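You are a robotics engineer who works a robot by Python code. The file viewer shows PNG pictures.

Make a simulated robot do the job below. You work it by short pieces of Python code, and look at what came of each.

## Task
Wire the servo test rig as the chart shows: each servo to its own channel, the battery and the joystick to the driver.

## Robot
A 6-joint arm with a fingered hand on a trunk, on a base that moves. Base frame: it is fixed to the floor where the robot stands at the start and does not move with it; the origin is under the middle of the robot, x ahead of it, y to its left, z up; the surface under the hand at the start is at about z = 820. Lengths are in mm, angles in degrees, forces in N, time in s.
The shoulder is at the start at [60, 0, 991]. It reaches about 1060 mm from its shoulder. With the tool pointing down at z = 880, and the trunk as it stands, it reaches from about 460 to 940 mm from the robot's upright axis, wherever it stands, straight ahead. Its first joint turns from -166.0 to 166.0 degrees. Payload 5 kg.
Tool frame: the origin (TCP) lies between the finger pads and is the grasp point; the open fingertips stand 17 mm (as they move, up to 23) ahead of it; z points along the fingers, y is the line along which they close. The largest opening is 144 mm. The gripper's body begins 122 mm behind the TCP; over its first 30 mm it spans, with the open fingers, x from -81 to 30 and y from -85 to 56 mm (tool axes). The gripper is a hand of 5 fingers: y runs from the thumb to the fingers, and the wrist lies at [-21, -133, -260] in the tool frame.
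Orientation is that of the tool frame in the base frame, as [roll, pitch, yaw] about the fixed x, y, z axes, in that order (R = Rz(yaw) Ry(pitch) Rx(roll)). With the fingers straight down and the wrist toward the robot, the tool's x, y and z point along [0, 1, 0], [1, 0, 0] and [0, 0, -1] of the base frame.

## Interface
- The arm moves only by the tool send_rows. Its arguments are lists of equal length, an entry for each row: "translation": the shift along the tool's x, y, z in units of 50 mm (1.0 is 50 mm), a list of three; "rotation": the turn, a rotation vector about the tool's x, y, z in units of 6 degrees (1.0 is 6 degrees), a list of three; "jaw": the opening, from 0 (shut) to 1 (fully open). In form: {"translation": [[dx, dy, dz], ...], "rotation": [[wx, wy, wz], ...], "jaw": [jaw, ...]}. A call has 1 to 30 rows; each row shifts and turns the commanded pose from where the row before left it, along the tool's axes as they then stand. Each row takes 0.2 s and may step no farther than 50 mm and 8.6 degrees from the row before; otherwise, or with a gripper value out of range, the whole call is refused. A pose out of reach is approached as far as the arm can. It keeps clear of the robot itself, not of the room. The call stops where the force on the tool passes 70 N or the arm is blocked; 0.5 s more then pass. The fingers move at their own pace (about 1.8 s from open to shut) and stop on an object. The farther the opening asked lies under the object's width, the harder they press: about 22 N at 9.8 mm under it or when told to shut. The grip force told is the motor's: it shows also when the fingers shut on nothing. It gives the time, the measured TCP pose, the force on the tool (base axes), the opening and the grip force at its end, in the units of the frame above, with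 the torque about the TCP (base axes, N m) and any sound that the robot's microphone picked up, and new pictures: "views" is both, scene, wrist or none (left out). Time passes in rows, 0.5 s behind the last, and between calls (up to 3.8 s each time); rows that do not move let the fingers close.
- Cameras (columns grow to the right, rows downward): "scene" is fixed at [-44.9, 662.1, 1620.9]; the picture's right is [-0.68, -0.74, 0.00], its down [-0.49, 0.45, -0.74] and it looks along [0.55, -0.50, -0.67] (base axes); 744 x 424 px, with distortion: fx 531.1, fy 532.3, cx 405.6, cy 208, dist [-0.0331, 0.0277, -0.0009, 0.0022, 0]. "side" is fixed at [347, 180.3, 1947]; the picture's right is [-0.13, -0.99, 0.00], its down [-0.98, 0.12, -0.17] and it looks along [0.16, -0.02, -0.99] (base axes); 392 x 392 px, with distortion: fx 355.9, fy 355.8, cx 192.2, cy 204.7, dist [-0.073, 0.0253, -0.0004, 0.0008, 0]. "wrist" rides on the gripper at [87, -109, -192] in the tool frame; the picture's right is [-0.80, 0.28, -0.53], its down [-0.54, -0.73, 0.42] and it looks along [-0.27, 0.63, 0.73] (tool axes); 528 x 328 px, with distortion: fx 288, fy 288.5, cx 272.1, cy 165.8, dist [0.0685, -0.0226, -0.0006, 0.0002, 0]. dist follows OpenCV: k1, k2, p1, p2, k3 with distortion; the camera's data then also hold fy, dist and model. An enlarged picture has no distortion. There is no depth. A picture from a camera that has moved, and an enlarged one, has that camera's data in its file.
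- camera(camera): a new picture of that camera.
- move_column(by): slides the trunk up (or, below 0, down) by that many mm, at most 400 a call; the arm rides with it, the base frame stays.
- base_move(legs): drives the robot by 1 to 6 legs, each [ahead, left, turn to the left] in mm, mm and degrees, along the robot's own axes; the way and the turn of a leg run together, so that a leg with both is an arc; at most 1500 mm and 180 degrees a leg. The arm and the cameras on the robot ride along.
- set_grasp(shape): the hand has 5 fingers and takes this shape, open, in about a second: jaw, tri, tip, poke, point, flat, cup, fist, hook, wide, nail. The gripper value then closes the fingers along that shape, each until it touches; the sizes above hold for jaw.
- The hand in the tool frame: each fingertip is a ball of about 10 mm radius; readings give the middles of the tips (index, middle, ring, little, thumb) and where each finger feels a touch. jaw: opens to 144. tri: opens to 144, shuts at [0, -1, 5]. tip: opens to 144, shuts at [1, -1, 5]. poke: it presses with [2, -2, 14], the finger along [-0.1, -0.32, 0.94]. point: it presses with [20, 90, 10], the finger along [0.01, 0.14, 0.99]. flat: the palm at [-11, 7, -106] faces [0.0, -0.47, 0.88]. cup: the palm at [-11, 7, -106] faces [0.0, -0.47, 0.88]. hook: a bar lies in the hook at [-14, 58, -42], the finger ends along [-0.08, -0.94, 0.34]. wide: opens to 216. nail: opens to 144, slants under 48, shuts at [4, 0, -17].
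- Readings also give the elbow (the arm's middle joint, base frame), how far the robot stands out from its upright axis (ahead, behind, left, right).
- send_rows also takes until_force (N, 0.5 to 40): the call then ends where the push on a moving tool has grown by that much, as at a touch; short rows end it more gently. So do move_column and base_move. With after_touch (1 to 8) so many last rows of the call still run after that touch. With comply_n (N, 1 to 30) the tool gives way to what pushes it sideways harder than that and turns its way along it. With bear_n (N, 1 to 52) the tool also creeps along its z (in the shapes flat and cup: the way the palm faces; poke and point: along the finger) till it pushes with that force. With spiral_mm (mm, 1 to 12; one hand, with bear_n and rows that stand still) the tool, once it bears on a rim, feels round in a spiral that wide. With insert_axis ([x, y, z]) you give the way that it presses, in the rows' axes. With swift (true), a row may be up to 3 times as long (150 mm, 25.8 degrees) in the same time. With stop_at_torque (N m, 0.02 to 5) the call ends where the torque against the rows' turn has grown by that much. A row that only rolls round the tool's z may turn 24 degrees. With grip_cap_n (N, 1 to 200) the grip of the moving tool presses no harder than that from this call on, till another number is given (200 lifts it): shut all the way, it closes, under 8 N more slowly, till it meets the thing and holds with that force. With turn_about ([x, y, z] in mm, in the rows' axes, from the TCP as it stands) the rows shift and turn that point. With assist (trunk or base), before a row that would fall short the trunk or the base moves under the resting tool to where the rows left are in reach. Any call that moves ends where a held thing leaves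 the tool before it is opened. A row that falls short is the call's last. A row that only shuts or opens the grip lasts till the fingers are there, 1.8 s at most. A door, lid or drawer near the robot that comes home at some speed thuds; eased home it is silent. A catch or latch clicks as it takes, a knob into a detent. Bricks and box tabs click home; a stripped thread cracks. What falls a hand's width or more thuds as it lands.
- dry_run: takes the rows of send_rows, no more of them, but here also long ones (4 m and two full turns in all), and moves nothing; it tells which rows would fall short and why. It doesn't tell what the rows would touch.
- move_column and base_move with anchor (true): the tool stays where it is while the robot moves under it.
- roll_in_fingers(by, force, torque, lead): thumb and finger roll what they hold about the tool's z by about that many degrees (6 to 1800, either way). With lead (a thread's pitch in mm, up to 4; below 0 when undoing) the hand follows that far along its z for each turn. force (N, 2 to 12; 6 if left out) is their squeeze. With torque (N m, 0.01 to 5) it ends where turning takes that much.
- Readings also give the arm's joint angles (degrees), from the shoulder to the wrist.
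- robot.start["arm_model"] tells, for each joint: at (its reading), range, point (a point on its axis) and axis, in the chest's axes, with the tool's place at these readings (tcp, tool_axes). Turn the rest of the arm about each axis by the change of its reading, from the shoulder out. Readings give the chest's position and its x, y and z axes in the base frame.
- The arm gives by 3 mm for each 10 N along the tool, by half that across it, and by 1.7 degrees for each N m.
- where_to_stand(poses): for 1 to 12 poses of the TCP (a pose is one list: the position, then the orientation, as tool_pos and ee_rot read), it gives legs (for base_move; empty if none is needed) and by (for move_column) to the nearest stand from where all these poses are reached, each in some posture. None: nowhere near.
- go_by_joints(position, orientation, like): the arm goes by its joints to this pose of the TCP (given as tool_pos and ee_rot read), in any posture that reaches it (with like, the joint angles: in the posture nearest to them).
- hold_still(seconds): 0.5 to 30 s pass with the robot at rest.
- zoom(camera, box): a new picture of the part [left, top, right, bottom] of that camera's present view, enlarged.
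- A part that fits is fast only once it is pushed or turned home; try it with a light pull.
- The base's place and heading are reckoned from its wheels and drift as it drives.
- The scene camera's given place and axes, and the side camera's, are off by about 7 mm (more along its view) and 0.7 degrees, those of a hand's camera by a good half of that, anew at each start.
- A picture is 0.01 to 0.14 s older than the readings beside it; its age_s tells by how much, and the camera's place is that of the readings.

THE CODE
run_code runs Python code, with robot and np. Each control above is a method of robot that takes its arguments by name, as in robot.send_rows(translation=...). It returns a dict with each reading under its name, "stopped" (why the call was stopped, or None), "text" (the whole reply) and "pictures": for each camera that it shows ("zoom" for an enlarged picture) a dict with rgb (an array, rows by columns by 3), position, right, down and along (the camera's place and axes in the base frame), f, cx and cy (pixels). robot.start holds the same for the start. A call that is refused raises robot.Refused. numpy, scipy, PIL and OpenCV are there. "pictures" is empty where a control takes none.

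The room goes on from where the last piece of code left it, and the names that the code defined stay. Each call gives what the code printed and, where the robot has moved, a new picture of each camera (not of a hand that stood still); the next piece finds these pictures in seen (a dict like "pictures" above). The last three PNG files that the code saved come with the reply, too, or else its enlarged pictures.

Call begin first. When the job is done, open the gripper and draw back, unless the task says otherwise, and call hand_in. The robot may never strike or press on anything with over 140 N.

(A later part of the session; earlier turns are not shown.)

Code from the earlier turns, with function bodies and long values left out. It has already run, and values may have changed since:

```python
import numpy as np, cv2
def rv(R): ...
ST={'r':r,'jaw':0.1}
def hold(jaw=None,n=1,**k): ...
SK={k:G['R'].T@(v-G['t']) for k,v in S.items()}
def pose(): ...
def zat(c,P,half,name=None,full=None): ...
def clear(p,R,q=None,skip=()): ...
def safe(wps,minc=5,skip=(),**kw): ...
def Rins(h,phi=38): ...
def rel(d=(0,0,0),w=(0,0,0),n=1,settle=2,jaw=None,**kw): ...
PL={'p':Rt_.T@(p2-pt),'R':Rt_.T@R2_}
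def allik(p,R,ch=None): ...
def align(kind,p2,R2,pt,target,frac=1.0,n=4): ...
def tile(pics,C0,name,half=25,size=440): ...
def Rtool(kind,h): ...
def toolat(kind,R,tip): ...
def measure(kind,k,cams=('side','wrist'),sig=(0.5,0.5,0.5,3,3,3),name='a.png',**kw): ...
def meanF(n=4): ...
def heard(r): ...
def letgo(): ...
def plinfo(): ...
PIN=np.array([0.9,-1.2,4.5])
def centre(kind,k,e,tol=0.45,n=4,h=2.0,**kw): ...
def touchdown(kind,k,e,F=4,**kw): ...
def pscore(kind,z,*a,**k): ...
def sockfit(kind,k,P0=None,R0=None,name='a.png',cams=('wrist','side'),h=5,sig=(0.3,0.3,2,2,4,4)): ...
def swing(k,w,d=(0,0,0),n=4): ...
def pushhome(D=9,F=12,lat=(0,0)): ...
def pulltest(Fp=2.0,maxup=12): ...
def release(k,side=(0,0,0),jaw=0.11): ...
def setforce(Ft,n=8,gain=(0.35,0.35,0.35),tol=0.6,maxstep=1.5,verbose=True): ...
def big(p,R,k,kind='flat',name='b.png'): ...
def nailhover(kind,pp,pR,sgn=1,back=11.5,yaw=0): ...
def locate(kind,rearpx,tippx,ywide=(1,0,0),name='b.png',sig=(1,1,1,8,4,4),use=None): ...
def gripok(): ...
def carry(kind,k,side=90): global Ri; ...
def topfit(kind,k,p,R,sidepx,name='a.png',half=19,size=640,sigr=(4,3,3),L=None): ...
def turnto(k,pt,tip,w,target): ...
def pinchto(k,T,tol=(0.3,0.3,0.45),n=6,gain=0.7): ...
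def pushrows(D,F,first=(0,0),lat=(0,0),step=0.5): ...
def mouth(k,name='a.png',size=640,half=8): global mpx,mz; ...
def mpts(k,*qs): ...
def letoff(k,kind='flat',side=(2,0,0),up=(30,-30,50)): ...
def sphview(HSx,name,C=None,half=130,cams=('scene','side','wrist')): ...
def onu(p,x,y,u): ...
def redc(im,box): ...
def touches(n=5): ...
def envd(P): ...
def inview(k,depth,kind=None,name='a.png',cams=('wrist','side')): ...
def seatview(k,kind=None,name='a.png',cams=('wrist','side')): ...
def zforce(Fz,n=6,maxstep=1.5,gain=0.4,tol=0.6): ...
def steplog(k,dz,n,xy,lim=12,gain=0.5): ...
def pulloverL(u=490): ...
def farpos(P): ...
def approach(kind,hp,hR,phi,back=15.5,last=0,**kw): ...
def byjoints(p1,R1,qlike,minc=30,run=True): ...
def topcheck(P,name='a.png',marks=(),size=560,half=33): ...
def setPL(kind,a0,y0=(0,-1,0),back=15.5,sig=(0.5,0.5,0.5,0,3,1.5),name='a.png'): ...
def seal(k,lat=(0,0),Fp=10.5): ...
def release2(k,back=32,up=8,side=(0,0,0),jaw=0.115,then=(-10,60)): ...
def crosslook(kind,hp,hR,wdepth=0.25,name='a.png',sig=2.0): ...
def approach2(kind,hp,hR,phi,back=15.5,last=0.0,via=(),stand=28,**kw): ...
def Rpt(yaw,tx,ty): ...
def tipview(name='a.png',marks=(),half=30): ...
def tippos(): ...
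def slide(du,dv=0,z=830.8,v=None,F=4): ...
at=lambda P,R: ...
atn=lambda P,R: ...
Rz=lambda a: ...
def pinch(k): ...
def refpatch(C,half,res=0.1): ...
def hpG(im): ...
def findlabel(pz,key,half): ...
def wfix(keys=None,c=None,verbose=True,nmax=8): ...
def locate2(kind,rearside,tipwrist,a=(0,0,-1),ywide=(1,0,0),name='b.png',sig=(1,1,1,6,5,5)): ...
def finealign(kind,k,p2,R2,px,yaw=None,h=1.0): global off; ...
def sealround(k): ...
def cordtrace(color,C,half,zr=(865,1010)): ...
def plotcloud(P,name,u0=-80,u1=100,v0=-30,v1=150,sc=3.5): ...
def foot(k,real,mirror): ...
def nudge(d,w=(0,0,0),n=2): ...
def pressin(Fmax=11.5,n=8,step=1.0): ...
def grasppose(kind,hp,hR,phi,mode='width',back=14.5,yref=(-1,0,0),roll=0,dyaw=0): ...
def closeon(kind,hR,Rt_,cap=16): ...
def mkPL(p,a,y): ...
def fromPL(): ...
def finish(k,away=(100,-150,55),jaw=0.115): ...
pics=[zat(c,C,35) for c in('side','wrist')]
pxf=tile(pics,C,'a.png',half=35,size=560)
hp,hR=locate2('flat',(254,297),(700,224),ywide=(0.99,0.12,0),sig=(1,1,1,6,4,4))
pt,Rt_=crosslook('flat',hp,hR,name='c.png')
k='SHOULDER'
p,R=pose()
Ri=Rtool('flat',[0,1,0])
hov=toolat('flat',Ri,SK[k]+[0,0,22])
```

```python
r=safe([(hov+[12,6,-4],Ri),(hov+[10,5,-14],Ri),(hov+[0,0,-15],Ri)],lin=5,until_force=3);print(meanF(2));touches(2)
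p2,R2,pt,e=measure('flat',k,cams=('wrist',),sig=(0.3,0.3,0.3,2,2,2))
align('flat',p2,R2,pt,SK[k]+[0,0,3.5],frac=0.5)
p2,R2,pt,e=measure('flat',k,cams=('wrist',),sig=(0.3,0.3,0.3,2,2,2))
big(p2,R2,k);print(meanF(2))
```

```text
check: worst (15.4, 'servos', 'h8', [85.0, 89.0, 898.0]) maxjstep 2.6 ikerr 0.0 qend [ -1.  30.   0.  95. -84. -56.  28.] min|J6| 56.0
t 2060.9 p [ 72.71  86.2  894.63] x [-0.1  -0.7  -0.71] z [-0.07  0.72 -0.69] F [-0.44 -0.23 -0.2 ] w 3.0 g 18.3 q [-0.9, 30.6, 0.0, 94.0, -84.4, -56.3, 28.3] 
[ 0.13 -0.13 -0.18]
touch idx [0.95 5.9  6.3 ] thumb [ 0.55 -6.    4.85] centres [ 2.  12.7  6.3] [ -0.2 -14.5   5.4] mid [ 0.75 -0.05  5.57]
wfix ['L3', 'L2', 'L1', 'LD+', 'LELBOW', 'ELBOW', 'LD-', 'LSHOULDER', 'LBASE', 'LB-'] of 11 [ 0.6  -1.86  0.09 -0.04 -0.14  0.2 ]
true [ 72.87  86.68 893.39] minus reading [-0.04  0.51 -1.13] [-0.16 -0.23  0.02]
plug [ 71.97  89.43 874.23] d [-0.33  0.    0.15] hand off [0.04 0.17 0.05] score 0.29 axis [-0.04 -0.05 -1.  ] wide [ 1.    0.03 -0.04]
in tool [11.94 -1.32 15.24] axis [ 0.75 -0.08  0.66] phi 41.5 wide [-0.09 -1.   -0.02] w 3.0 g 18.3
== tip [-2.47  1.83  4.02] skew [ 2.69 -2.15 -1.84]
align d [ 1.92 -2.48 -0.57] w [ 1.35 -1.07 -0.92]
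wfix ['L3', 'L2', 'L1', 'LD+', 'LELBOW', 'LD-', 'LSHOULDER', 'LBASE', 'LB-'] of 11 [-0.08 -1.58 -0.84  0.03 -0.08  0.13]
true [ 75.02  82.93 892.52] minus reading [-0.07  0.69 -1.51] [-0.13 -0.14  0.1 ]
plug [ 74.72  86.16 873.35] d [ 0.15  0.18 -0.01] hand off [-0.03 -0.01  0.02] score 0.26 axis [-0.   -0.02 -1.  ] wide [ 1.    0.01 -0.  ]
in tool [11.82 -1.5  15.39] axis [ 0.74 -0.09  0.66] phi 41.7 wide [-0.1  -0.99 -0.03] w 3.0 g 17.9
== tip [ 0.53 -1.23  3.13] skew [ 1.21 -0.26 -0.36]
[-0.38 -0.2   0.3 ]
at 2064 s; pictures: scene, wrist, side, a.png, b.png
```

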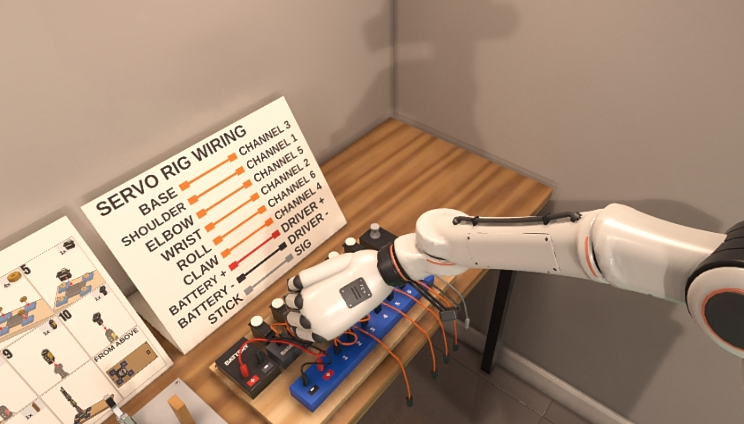

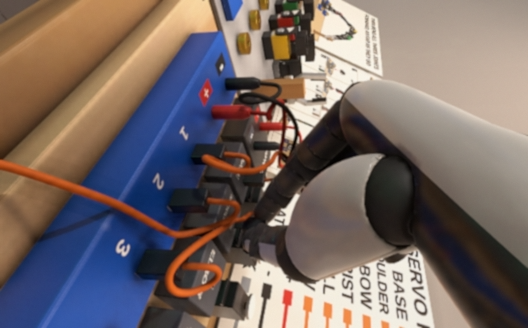

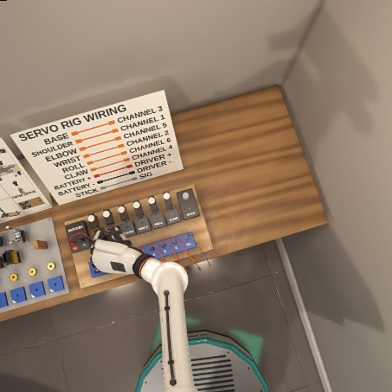

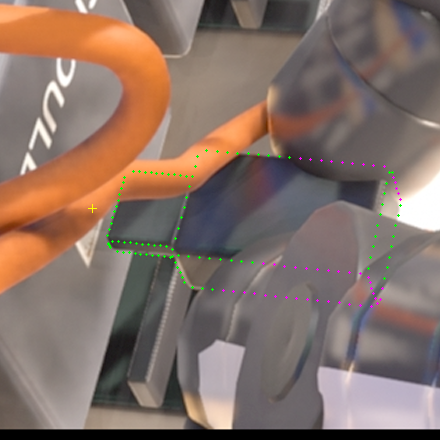

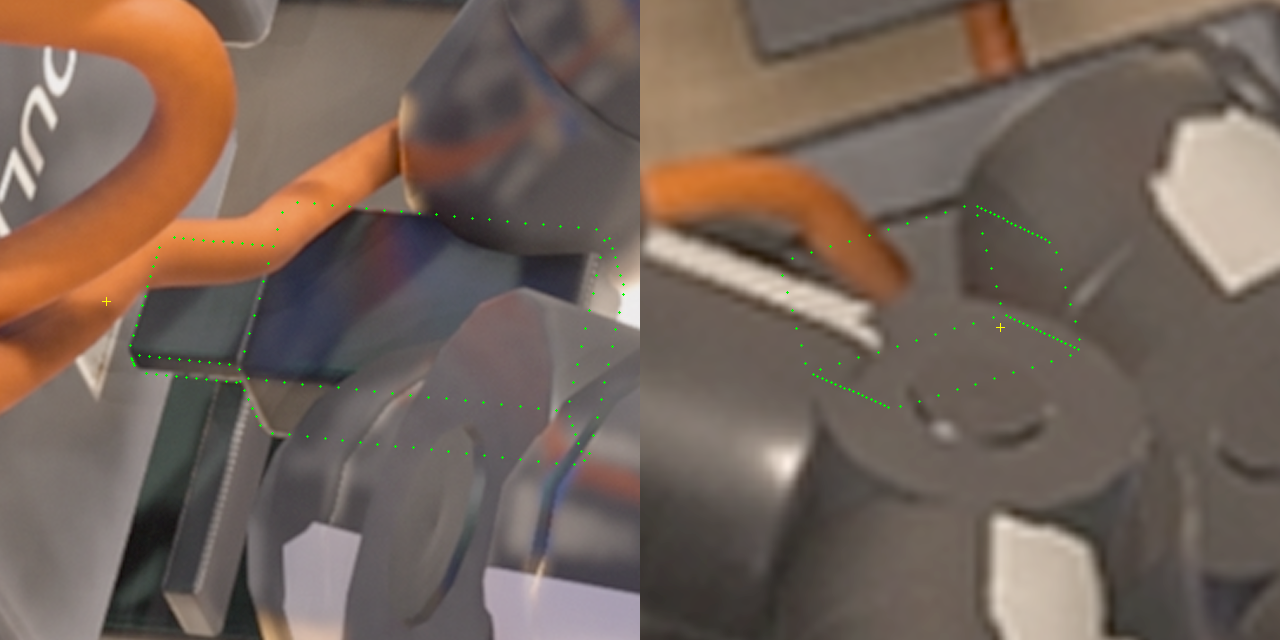

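```python
nudge([0,0,0],[0.8,0,1.0])
p2,R2,pt,e=measure('flat',k,cams=('wrist',),sig=(0.15,0.15,0.15,1,1,1))
off=pinch(k)-(e+np.array([-0.35,0.65,-0.25]));print(off)
pinchto(k,off+[0,0,0.9],n=5);inview(k,-0.9,name='b.png');mouth(k,'c.png')
```

```text
wfix ['L3', 'L2', 'L1', 'LD+', 'LELBOW', 'LD-', 'LSHOULDER', 'LBASE'] of 11 [-1.05 -1.76 -0.58  0.02 -0.09  0.14]
true [ 74.76  83.75 892.48] minus reading [-0.78  0.06 -1.14] [-0.17 -0.17 -0.03]
plug [ 74.12  87.17 873.48] d [-0.25 -0.14  0.13] hand off [-0.02  0.08 -0.01] score 0.27 axis [-0.02 -0.02 -1.  ] wide [ 1.    0.02 -0.02]
in tool [11.89 -1.26 15.15] axis [ 0.75 -0.08  0.65] phi 40.8 wide [-0.09 -1.   -0.02] w 3.0 g 17.6
== tip [-0.2  -0.2   3.26] skew [ 1.08 -1.2  -1.24]
[ 2.02 -1.19 23.27]
pinchto [[1.47, -0.74, 26.28], [2.74, -1.62, 25.94], [2.11, -2.1, 23.98], [1.8, -1.35, 23.89]]
pinch rel socket [ 1.81 -1.35 23.9 ] n 8
at 2067 s; pictures: scene, wrist, side, a.png, b.png, c.png
```

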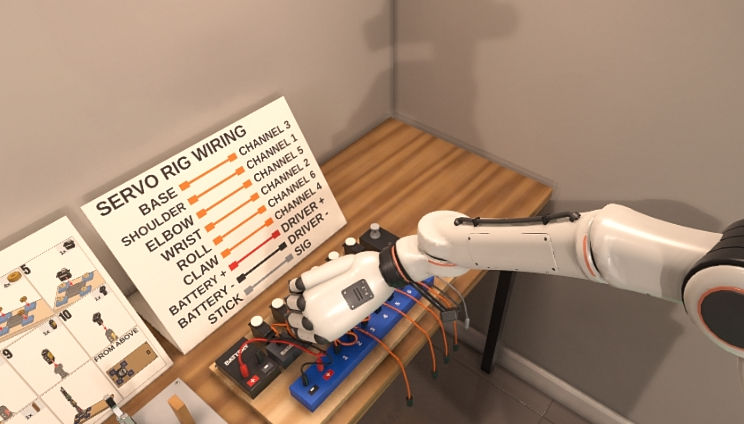

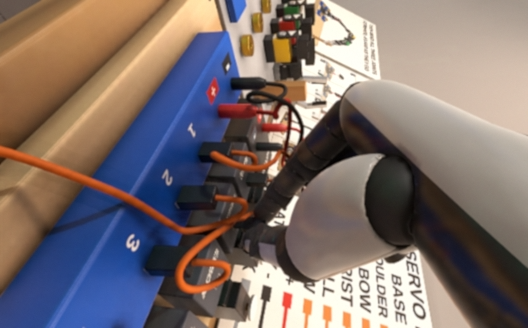

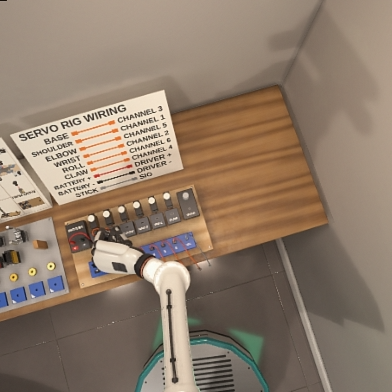

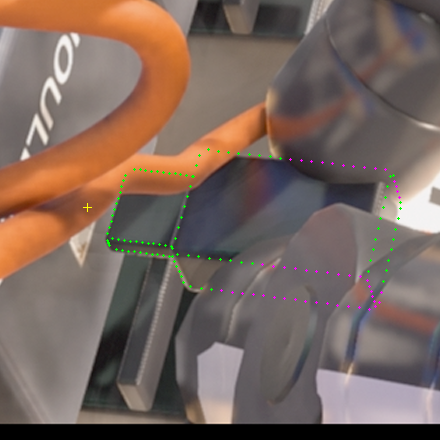

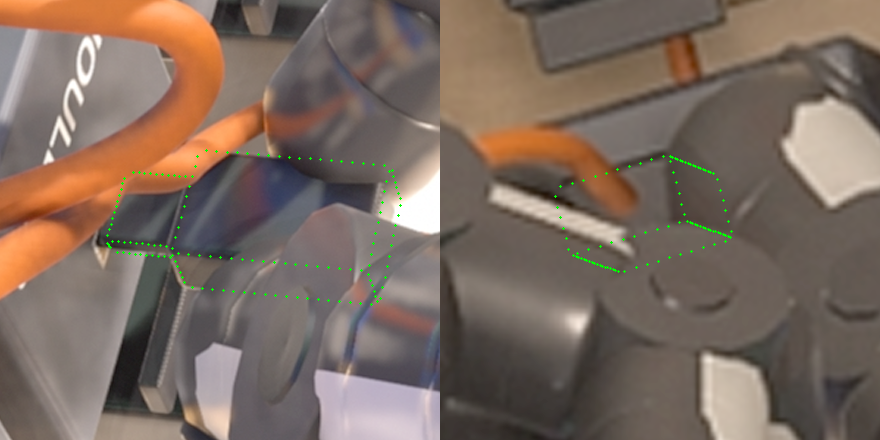

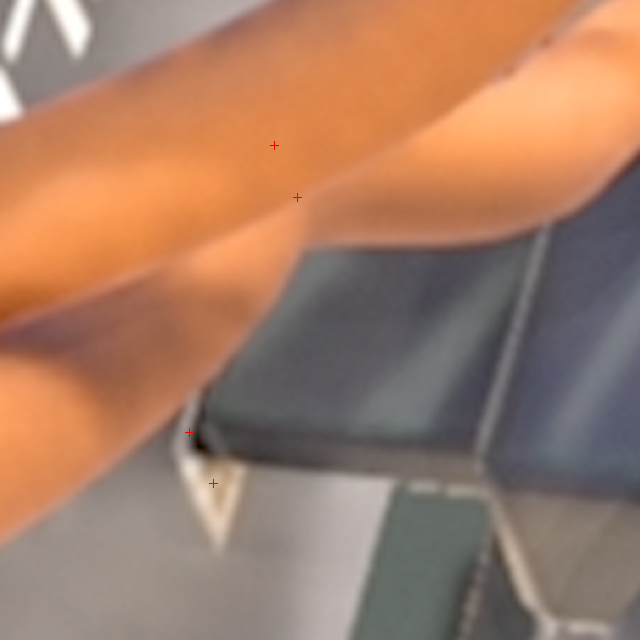

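```python
h,F=pushrows(8,6,first=(0.3,0.1),lat=(0.4,0));inview(k,4,name='b.png');mouth(k,'c.png')
```

```text
push stopped in row 13: t [] [-0.97 -0.94  1.89]
pinch rel socket [ 2.62 -1.55 22.13] n 8
at 2071 s; pictures: scene, wrist, side, b.png, c.png
```

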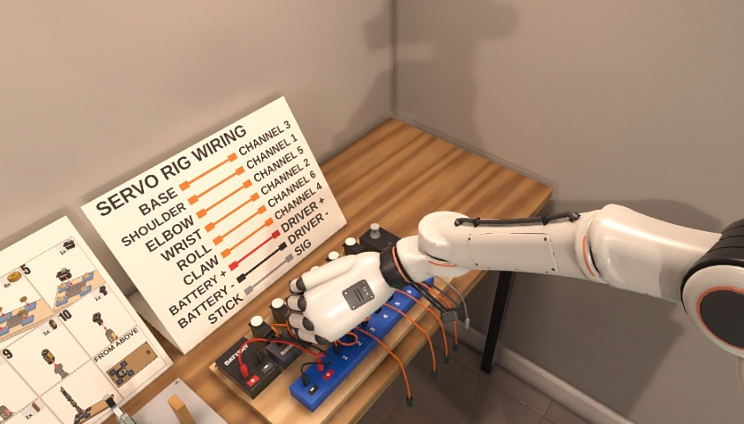

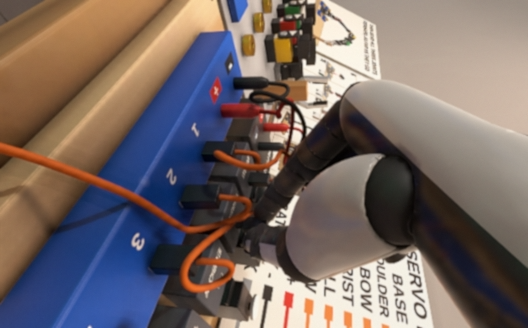

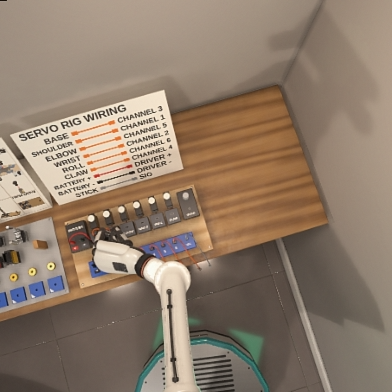

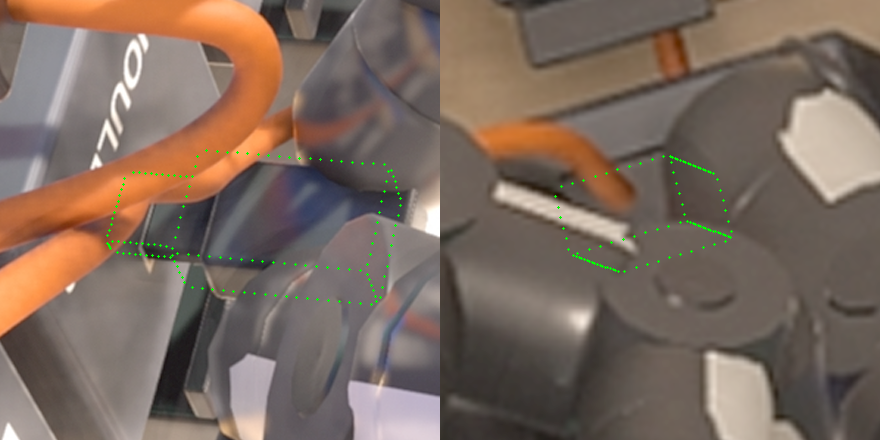

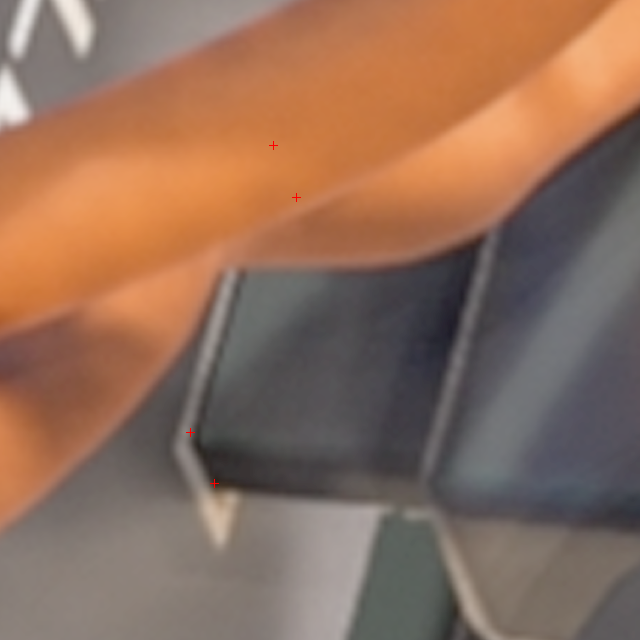

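```python
rel([-1.1,-0.3,0.8],n=2);print(meanF(2),pinch(k));mouth(k,'a.png')
H=pressin(Fmax=6.5,n=7);inview(k,4,name='b.png');mouth(k,'c.png')
```

```text
[-0.03 -1.11  0.9 ] [ 2.28 -0.95 22.32]
pressin [[-0.2, -1.0, 1.3], [-0.4, -1.1, 2.5], [0.2, -0.9, 3.7], [-0.6, -1.0, 4.4], [-1.1, -1.2, 5.8], [-1.3, -1.6, 6.2], [-0.9, -1.3, 6.4]] []
pinch rel socket [ 1.08 -0.63 19.55] n 8
at 2079 s; pictures: scene, wrist, side, a.png, b.png, c.png
```

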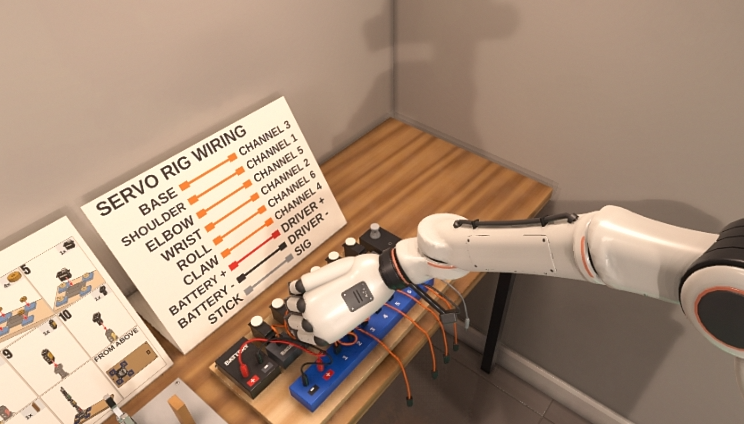

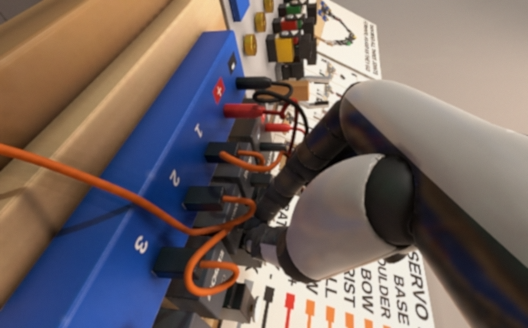

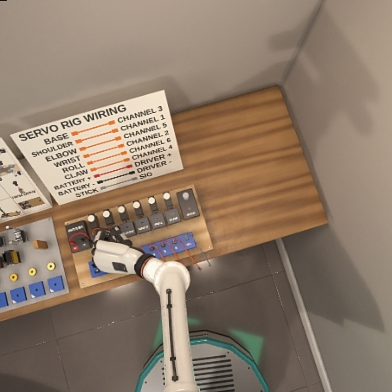

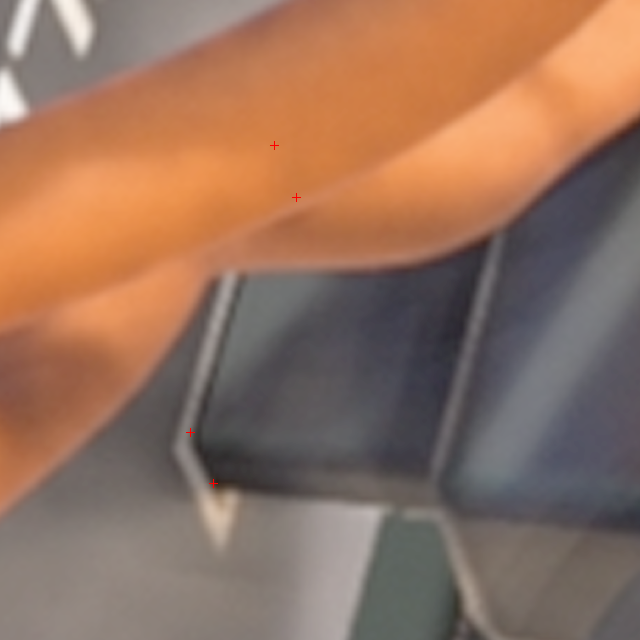

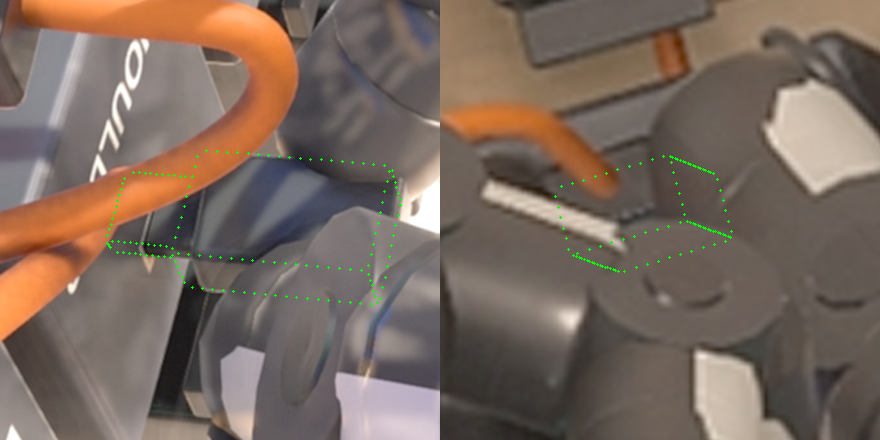

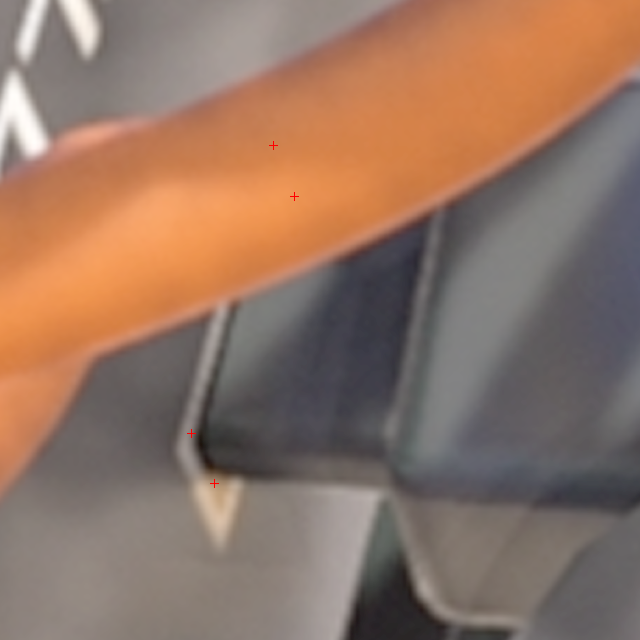

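```python
hold(0.0,n=1,grip_cap_n=20)
r=nudge([1.2,-1.6,0],[0,2.5,0],n=3);print(heard(r),meanF(2),heard(ST['r']),pinch(k));inview(k,4,name='a.png')
H=pressin(Fmax=11,n=8);inview(k,7.8,name='b.png');mouth(k,'c.png');print(ST['r']['touch'])
```

```text
[] [-1.87 -0.96  6.48] [] [ 2.24 -1.77 18.48]
pinch rel socket [ 2.24 -1.77 18.48] n 8
pressin [[-1.6, -1.0, 6.5], [-1.6, -0.9, 7.8], [-1.6, -1.2, 9.1], [-1.9, -1.3, 9.6], [-1.6, -1.3, 7.4], [-1.5, -1.5, 7.4]] ['heard: snap']
pinch rel socket [ 2.09 -1.77 14.13] n 9
[[0.3, 6.8, 6.2], None, None, None, [-2.6, -5.0, 4.7]]
at 2086 s; pictures: scene, wrist, side, a.png, b.png, c.png
```

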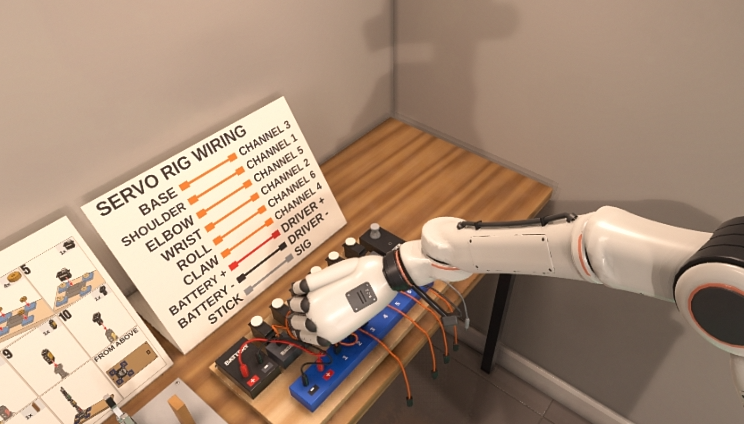

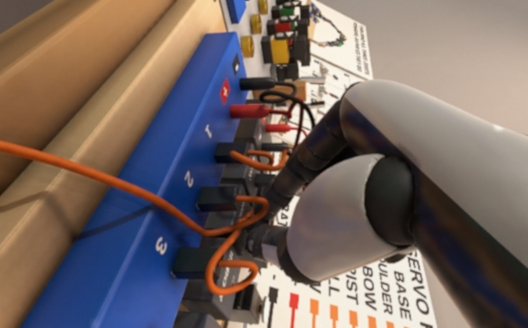

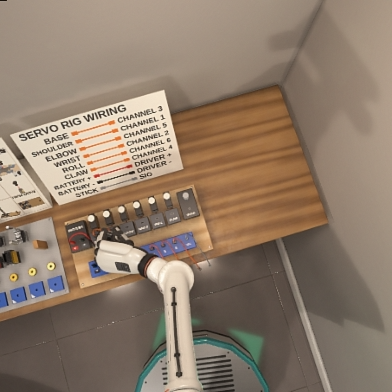

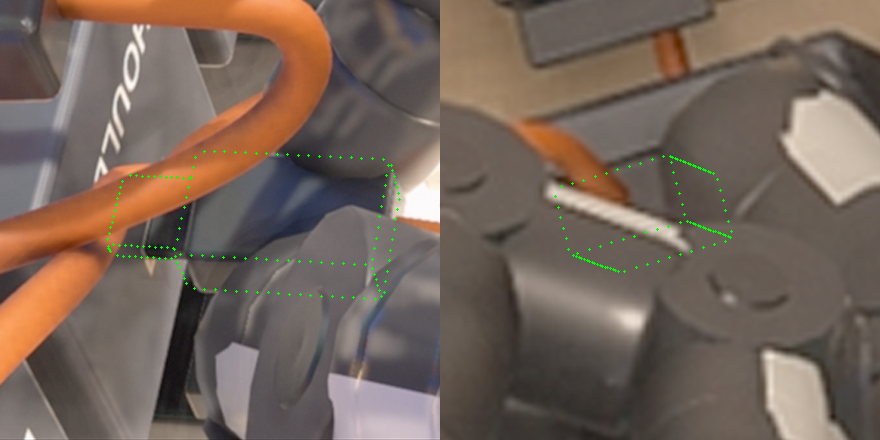

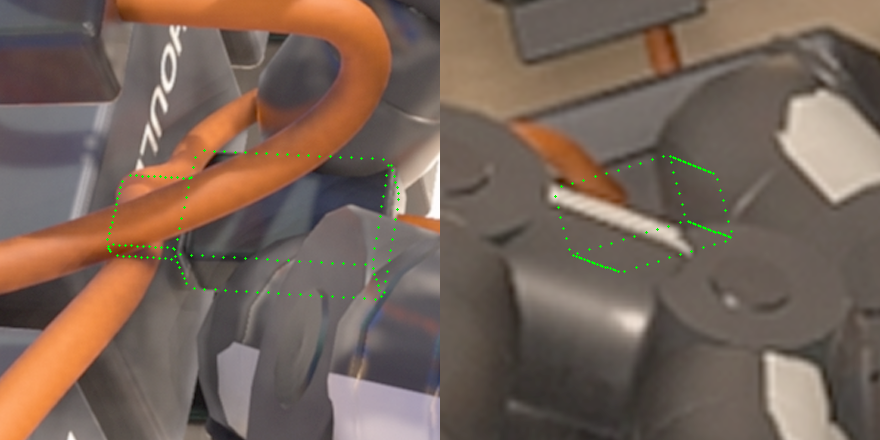

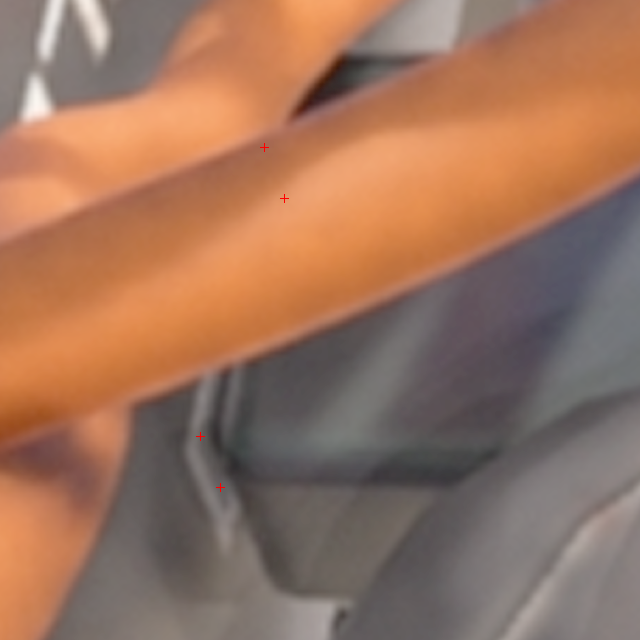

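```python
finish(k,away=(160,-170,60))
```

```text
zforce 10 [[-1.4, -1.1, 7.2], [-1.7, -1.2, 7.2], [-2.6, -1.9, 8.9]] []
zforce 0 [[-2.5, -1.8, 8.8], [-1.5, -1.6, 6.2], [-1.3, -1.3, 2.8], [-1.2, -1.0, 2.9], [-0.7, -1.0, -0.7]] []
zforce -3 [[-1.1, -0.8, -0.5], [-1.1, -1.0, -1.9], [-0.3, -0.6, -3.1]] []
[[1.0, 6.8, 6.6], None, None, None, [0.1, -4.9, 4.9]]
zforce 6 [[0.5, -0.4, -3.9], [0.4, 0.0, 2.4], [-0.5, -0.3, 4.5]] []
z 901.9 p [77.77 66.47] F [-0.61  0.61  0.1 ] w 13.6 g 0.0 touch None | None | []
z 960.6 p [79.2  51.72] F [-0.31 -0.05  0.4 ] w 13.6 g 0.1 touch None | None | []
check: worst (88.7, 'plugSHOULDER', 'h8', [83.0, 45.0, 979.0]) maxjstep 3.2 ikerr 0.0 qend [ 26.   2.   0. 115. -86. -86.  37.] min|J6| 60.0
t 2117.7 p [ 239.47 -118.98 1019.93] x [-0.12 -0.66 -0.74] z [-0.09  0.75 -0.66] F [-0.82 -0.06  0.1 ] w 13.6 g 0.0 q [26.3, 2.5, 0.0, 115.0, -85.6, -86.6, 37.2]
at 2118 s; pictures: scene, wrist, side, c.png, b.png, a.png
```

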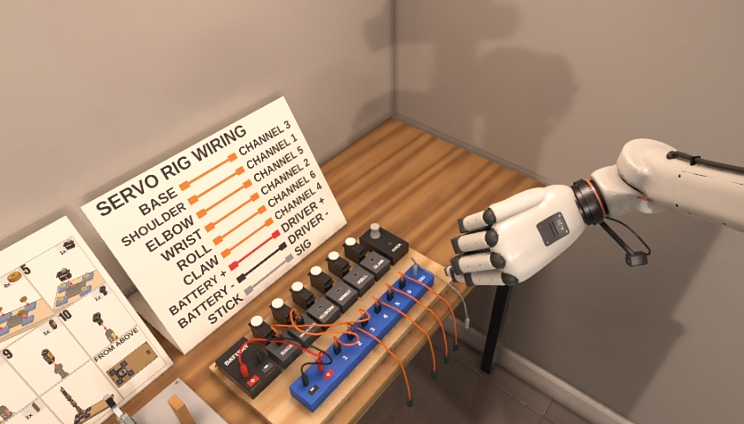

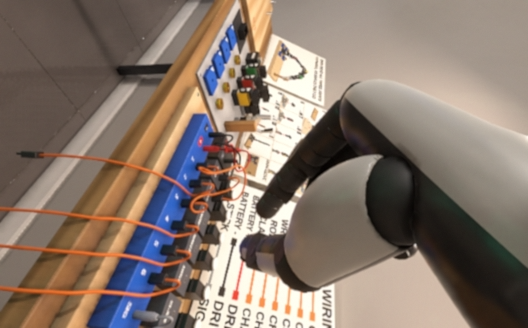

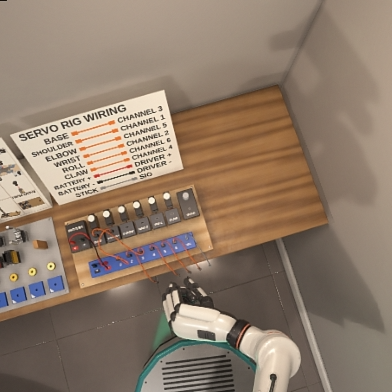

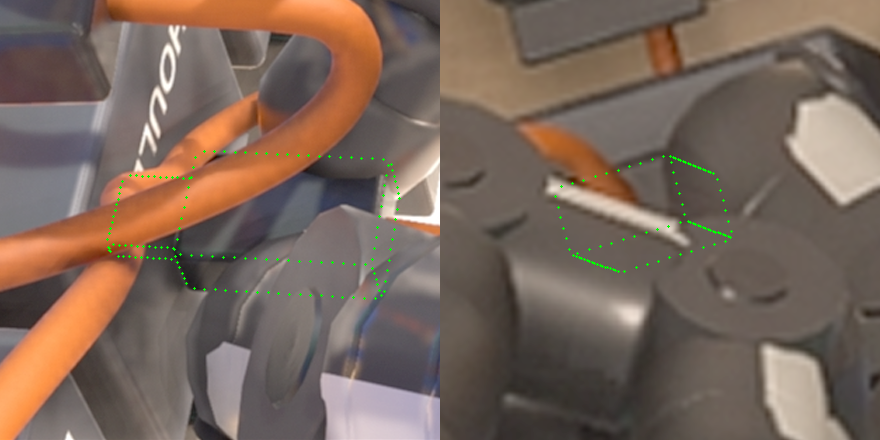

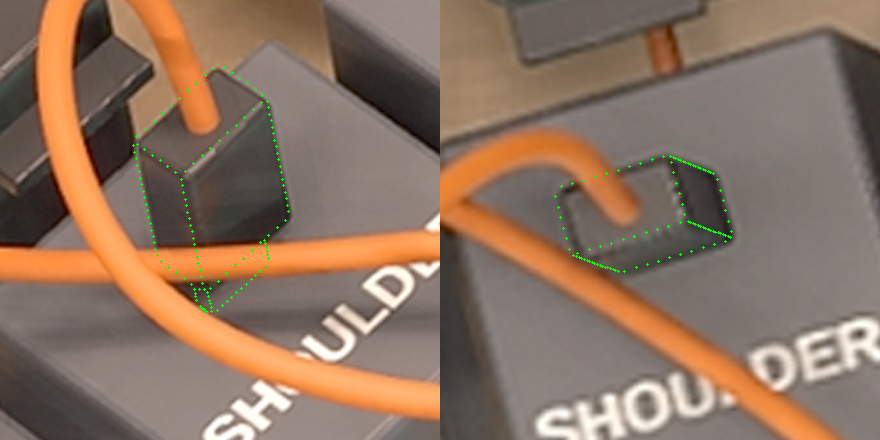

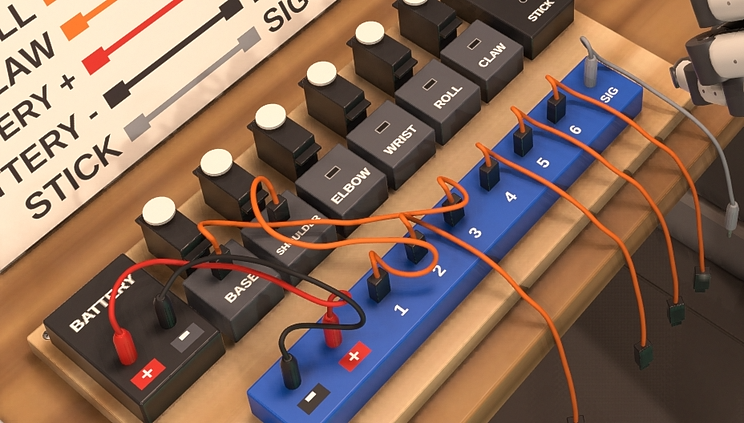

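```python
def lookhang(u,z=700,half=45):
    global pics,pxf
    hold(0.17,n=1,grip_cap_n=200);R1=Rins([0,1,0],42)
    r=safe([(np.array([u+35,-200,930.]),R1),(np.array([u+45,-180,z+45.]),R1)],lin=20)
    zat('scene',[u-20,-70,790],130,'b.png')
    C=np.array([u,-105,z]);pics=[zat(c,C,half) for c in('scene','side','wrist')];pxf=tile(pics,C,'a.png',half=half,size=500)
lookhang(262)
```

```text
check: worst (90.4, 'table', 'h8', [304.0, -185.0, 791.0]) maxjstep 3.9 ikerr 0.0 qend [ 36.  28.   0. 125. -86. -73. -11.] min|J6| 73.0
t 2123.1 p [ 306.63 -177.82  745.53] x [-0.   -0.67 -0.74] z [ 0.    0.74 -0.67] F [-0.18  0.13  0.8 ] w 23.0 g 0.1 q [35.3, 28.2, 0.0, 124.8, -86.0, -72.6, -10.1]
at 2123 s; pictures: scene, wrist, side, b.png, a.png
```

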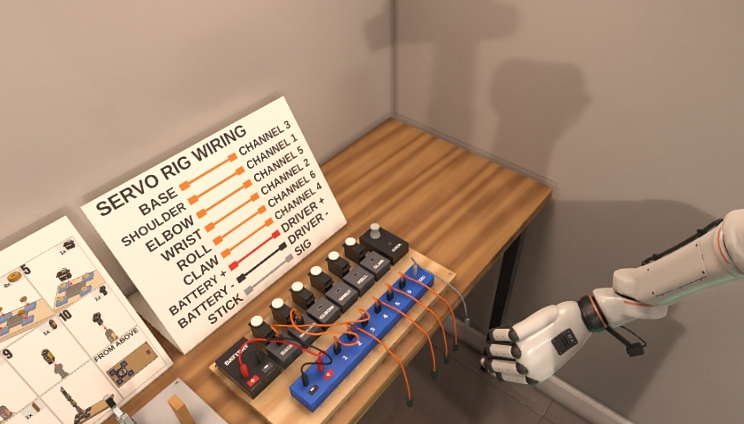

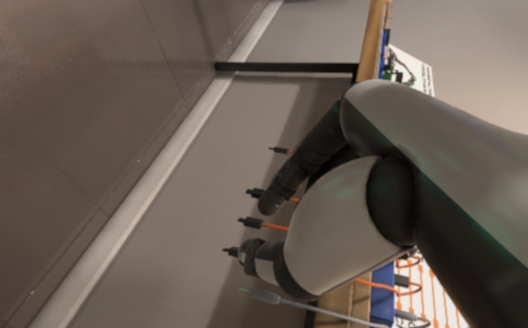

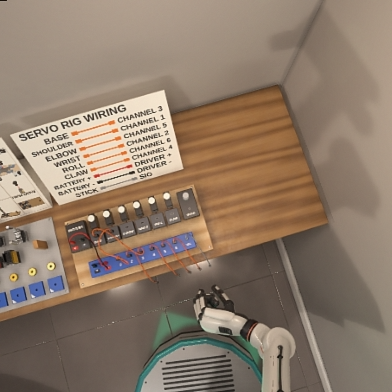

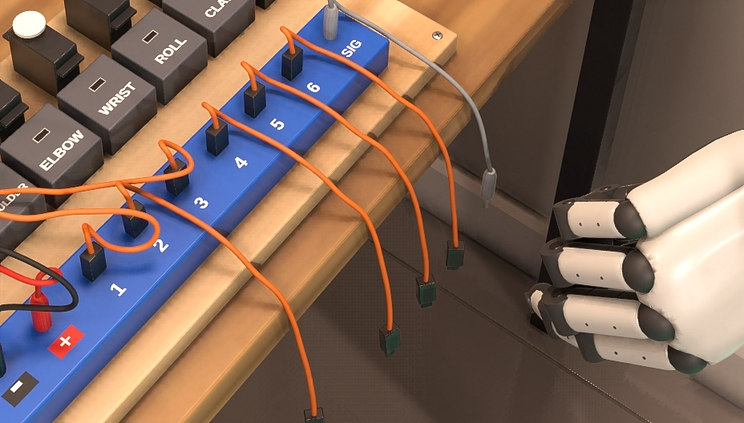

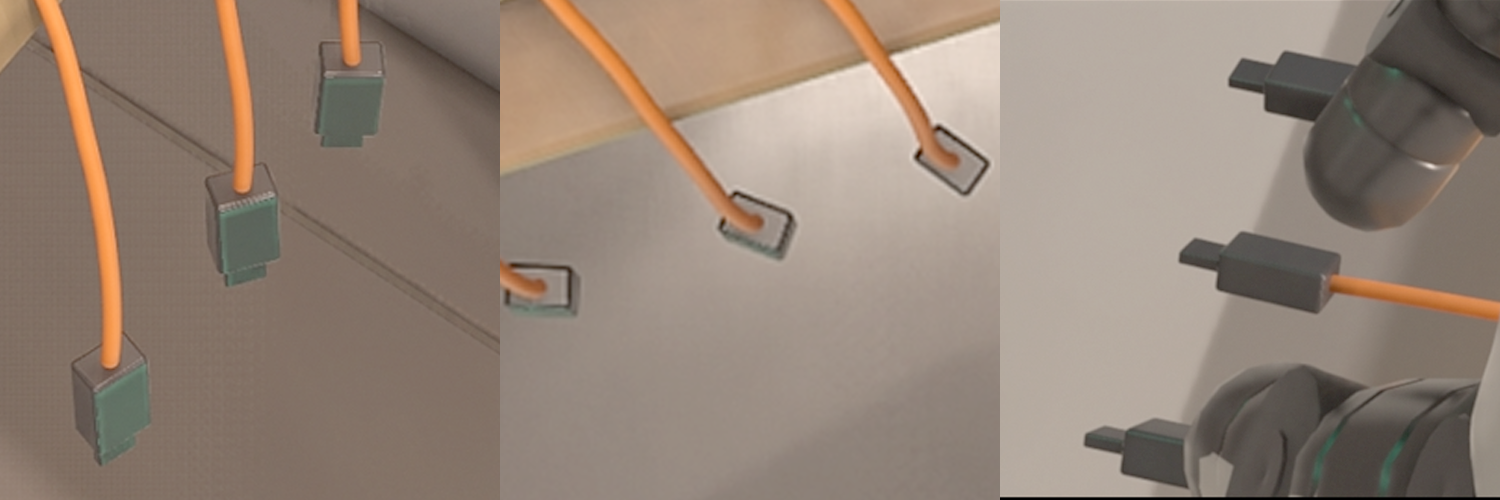

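```python
hp,hR=locate('flat',[(243,188),(757,222)],[(247,281),(1182,253)],ywide=(0.8,-0.6,0),sig=(1,1,1,8,4,4))
def options(L):
    for phi,roll,dyaw in L:
        pg,Rg_=grasppose('flat',hp,hR,phi,back=15.5,roll=roll,dyaw=dyaw);print(phi,roll,dyaw,clear(pg,Rg_)[:1],'y',Rg_[:,1].round(2),allik(pg,Rg_)[-1],allik(pg-45*Rg_[:,2],Rg_)[-1:])
options([(38,5,0),(36,6,3),(34,6,3),(33,6,0),(36,8,5),(32,6,3)])
```

```text
(array([ 264.93, -100.46,  712.11]), [0.08, 0.08]) (array([ 263.99, -103.96,  686.95]), [0.46, 0.46]) 25.4143786818865
plug [ 264.52 -102.23  693.57] d [ 0.25  0.66 -1.1 ] hand off [ 1.25  0.34 -1.69] score 0.42 axis [-0.01 -0.12 -0.99] wide [ 0.79 -0.61  0.07]
38 5 0 [(0.2, 'table', 'h26')] y [-0.78  0.62  0.02] [ 10.  27.   0. 136. -23. -50. -34.] [array([  9.,  19.,   0., 142., -22., -48., -34.])]
36 6 3 [(5.0, 'table', 'h26')] y [-0.81  0.58  0.04] [ 12.  29.   0. 136. -25. -55. -34.] [array([ 11.,  21.,   0., 142., -25., -53., -33.])]
34 6 3 [(7.7, 'table', 'h26')] y [-0.81  0.58  0.04] [ 12.  29.   0. 137. -22. -58. -36.] [array([ 11.,  22.,   0., 143., -21., -56., -36.])]
33 6 0 [(7.5, 'table', 'h26')] y [-0.78  0.62  0.04] [ 10.  30.   0. 138. -14. -59. -40.] [array([  8.,  22.,   0., 144., -13., -57., -40.])]
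36 8 5 [(7.6, 'table', 'h26')] y [-0.83  0.55  0.08] [ 15.  30.   0. 135. -29. -58. -30.] [array([ 14.,  22.,   0., 142., -29., -57., -30.])]
32 6 3 [(10.3, 'table', 'h26')] y [-0.81  0.58  0.04] [ 12.  30.   0. 137. -18. -61. -39.] [array([ 10.,  23.,   0., 144., -17., -60., -39.])]
at 2123 s; pictures: b.png
```

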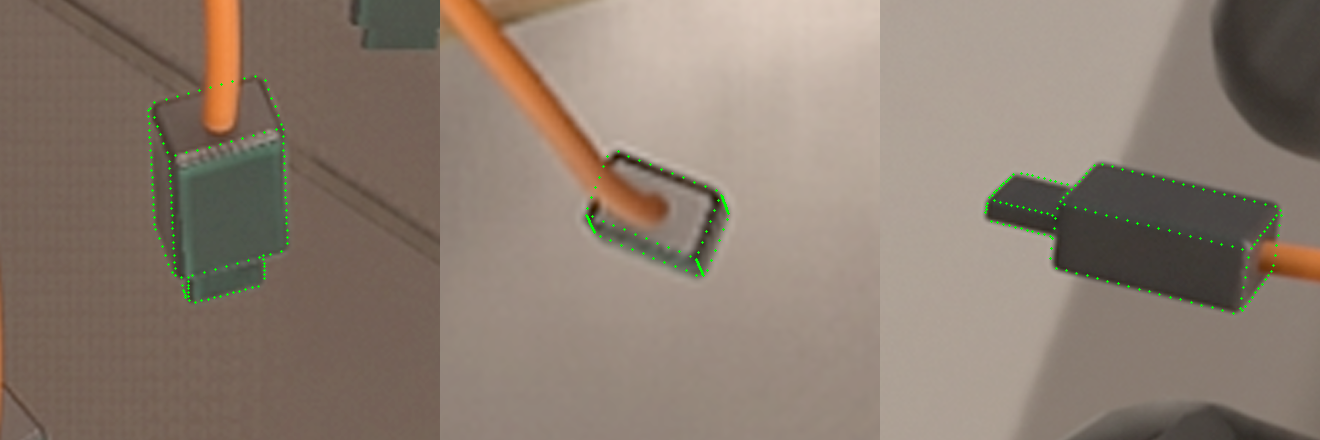

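```python
pt,Rt_=approach2('flat',hp,hR,36,stand=20,roll=6,dyaw=3);print(meanF(2))
```

```text
grasp clearance [(5.0, 'table', 'h26'), (35.9, 'board', 'h26')]
check: worst (12.0, 'table', 'h21', [254.0, -114.0, 726.0]) maxjstep 13.3 ikerr 0.0 qend [ 12.  25.   0. 139. -25. -54. -34.] min|J6| 53.0
t 2125.2 p [ 255.33 -115.8   728.53] x [-0.42 -0.53 -0.74] z [ 0.4   0.62 -0.67] F [-0.82 -0.67 -0.4 ] w 23.0 g 0.1 q [12.4, 24.9, 0.0, 138.9, -26.0, -54.2, -32.7] 
plug [ 265.34 -100.28  695.07] d [0.82 1.95 1.51] hand off [0. 0. 0.] score 0.47 axis [-0.   -0.13 -0.99] wide [ 0.78 -0.62  0.08]
   to go [-0.87  0.3   8.14]
plug [264.63 -99.94 695.47] d [0.11 2.29 1.9 ] hand off [0. 0. 0.] score 0.47 axis [ 0.   -0.13 -0.99] wide [ 0.78 -0.62  0.08]
   to go [-0.33 -0.74 13.06]
plug [ 264.65 -101.25  695.76] d [0.13 0.98 2.19] hand off [0. 0. 0.] score 0.51 axis [-0.   -0.13 -0.99] wide [ 0.78 -0.62  0.08]
   to go [ 0.55 -0.54  0.52]
plug [ 264.78 -101.51  694.68] d [0.25 0.72 1.11] hand off [0. 0. 0.] score 0.51 axis [ 0.   -0.13 -0.99] wide [ 0.78 -0.62  0.08]
== residual [-0.23  0.07  0.22] [-0.13  0.16 -0.03]
target in tool (reading) [0.55 0.01 6.4 ]
[-0.02  0.21 -0.24]
at 2129 s; pictures: scene, wrist, side, c.png, a.png
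```

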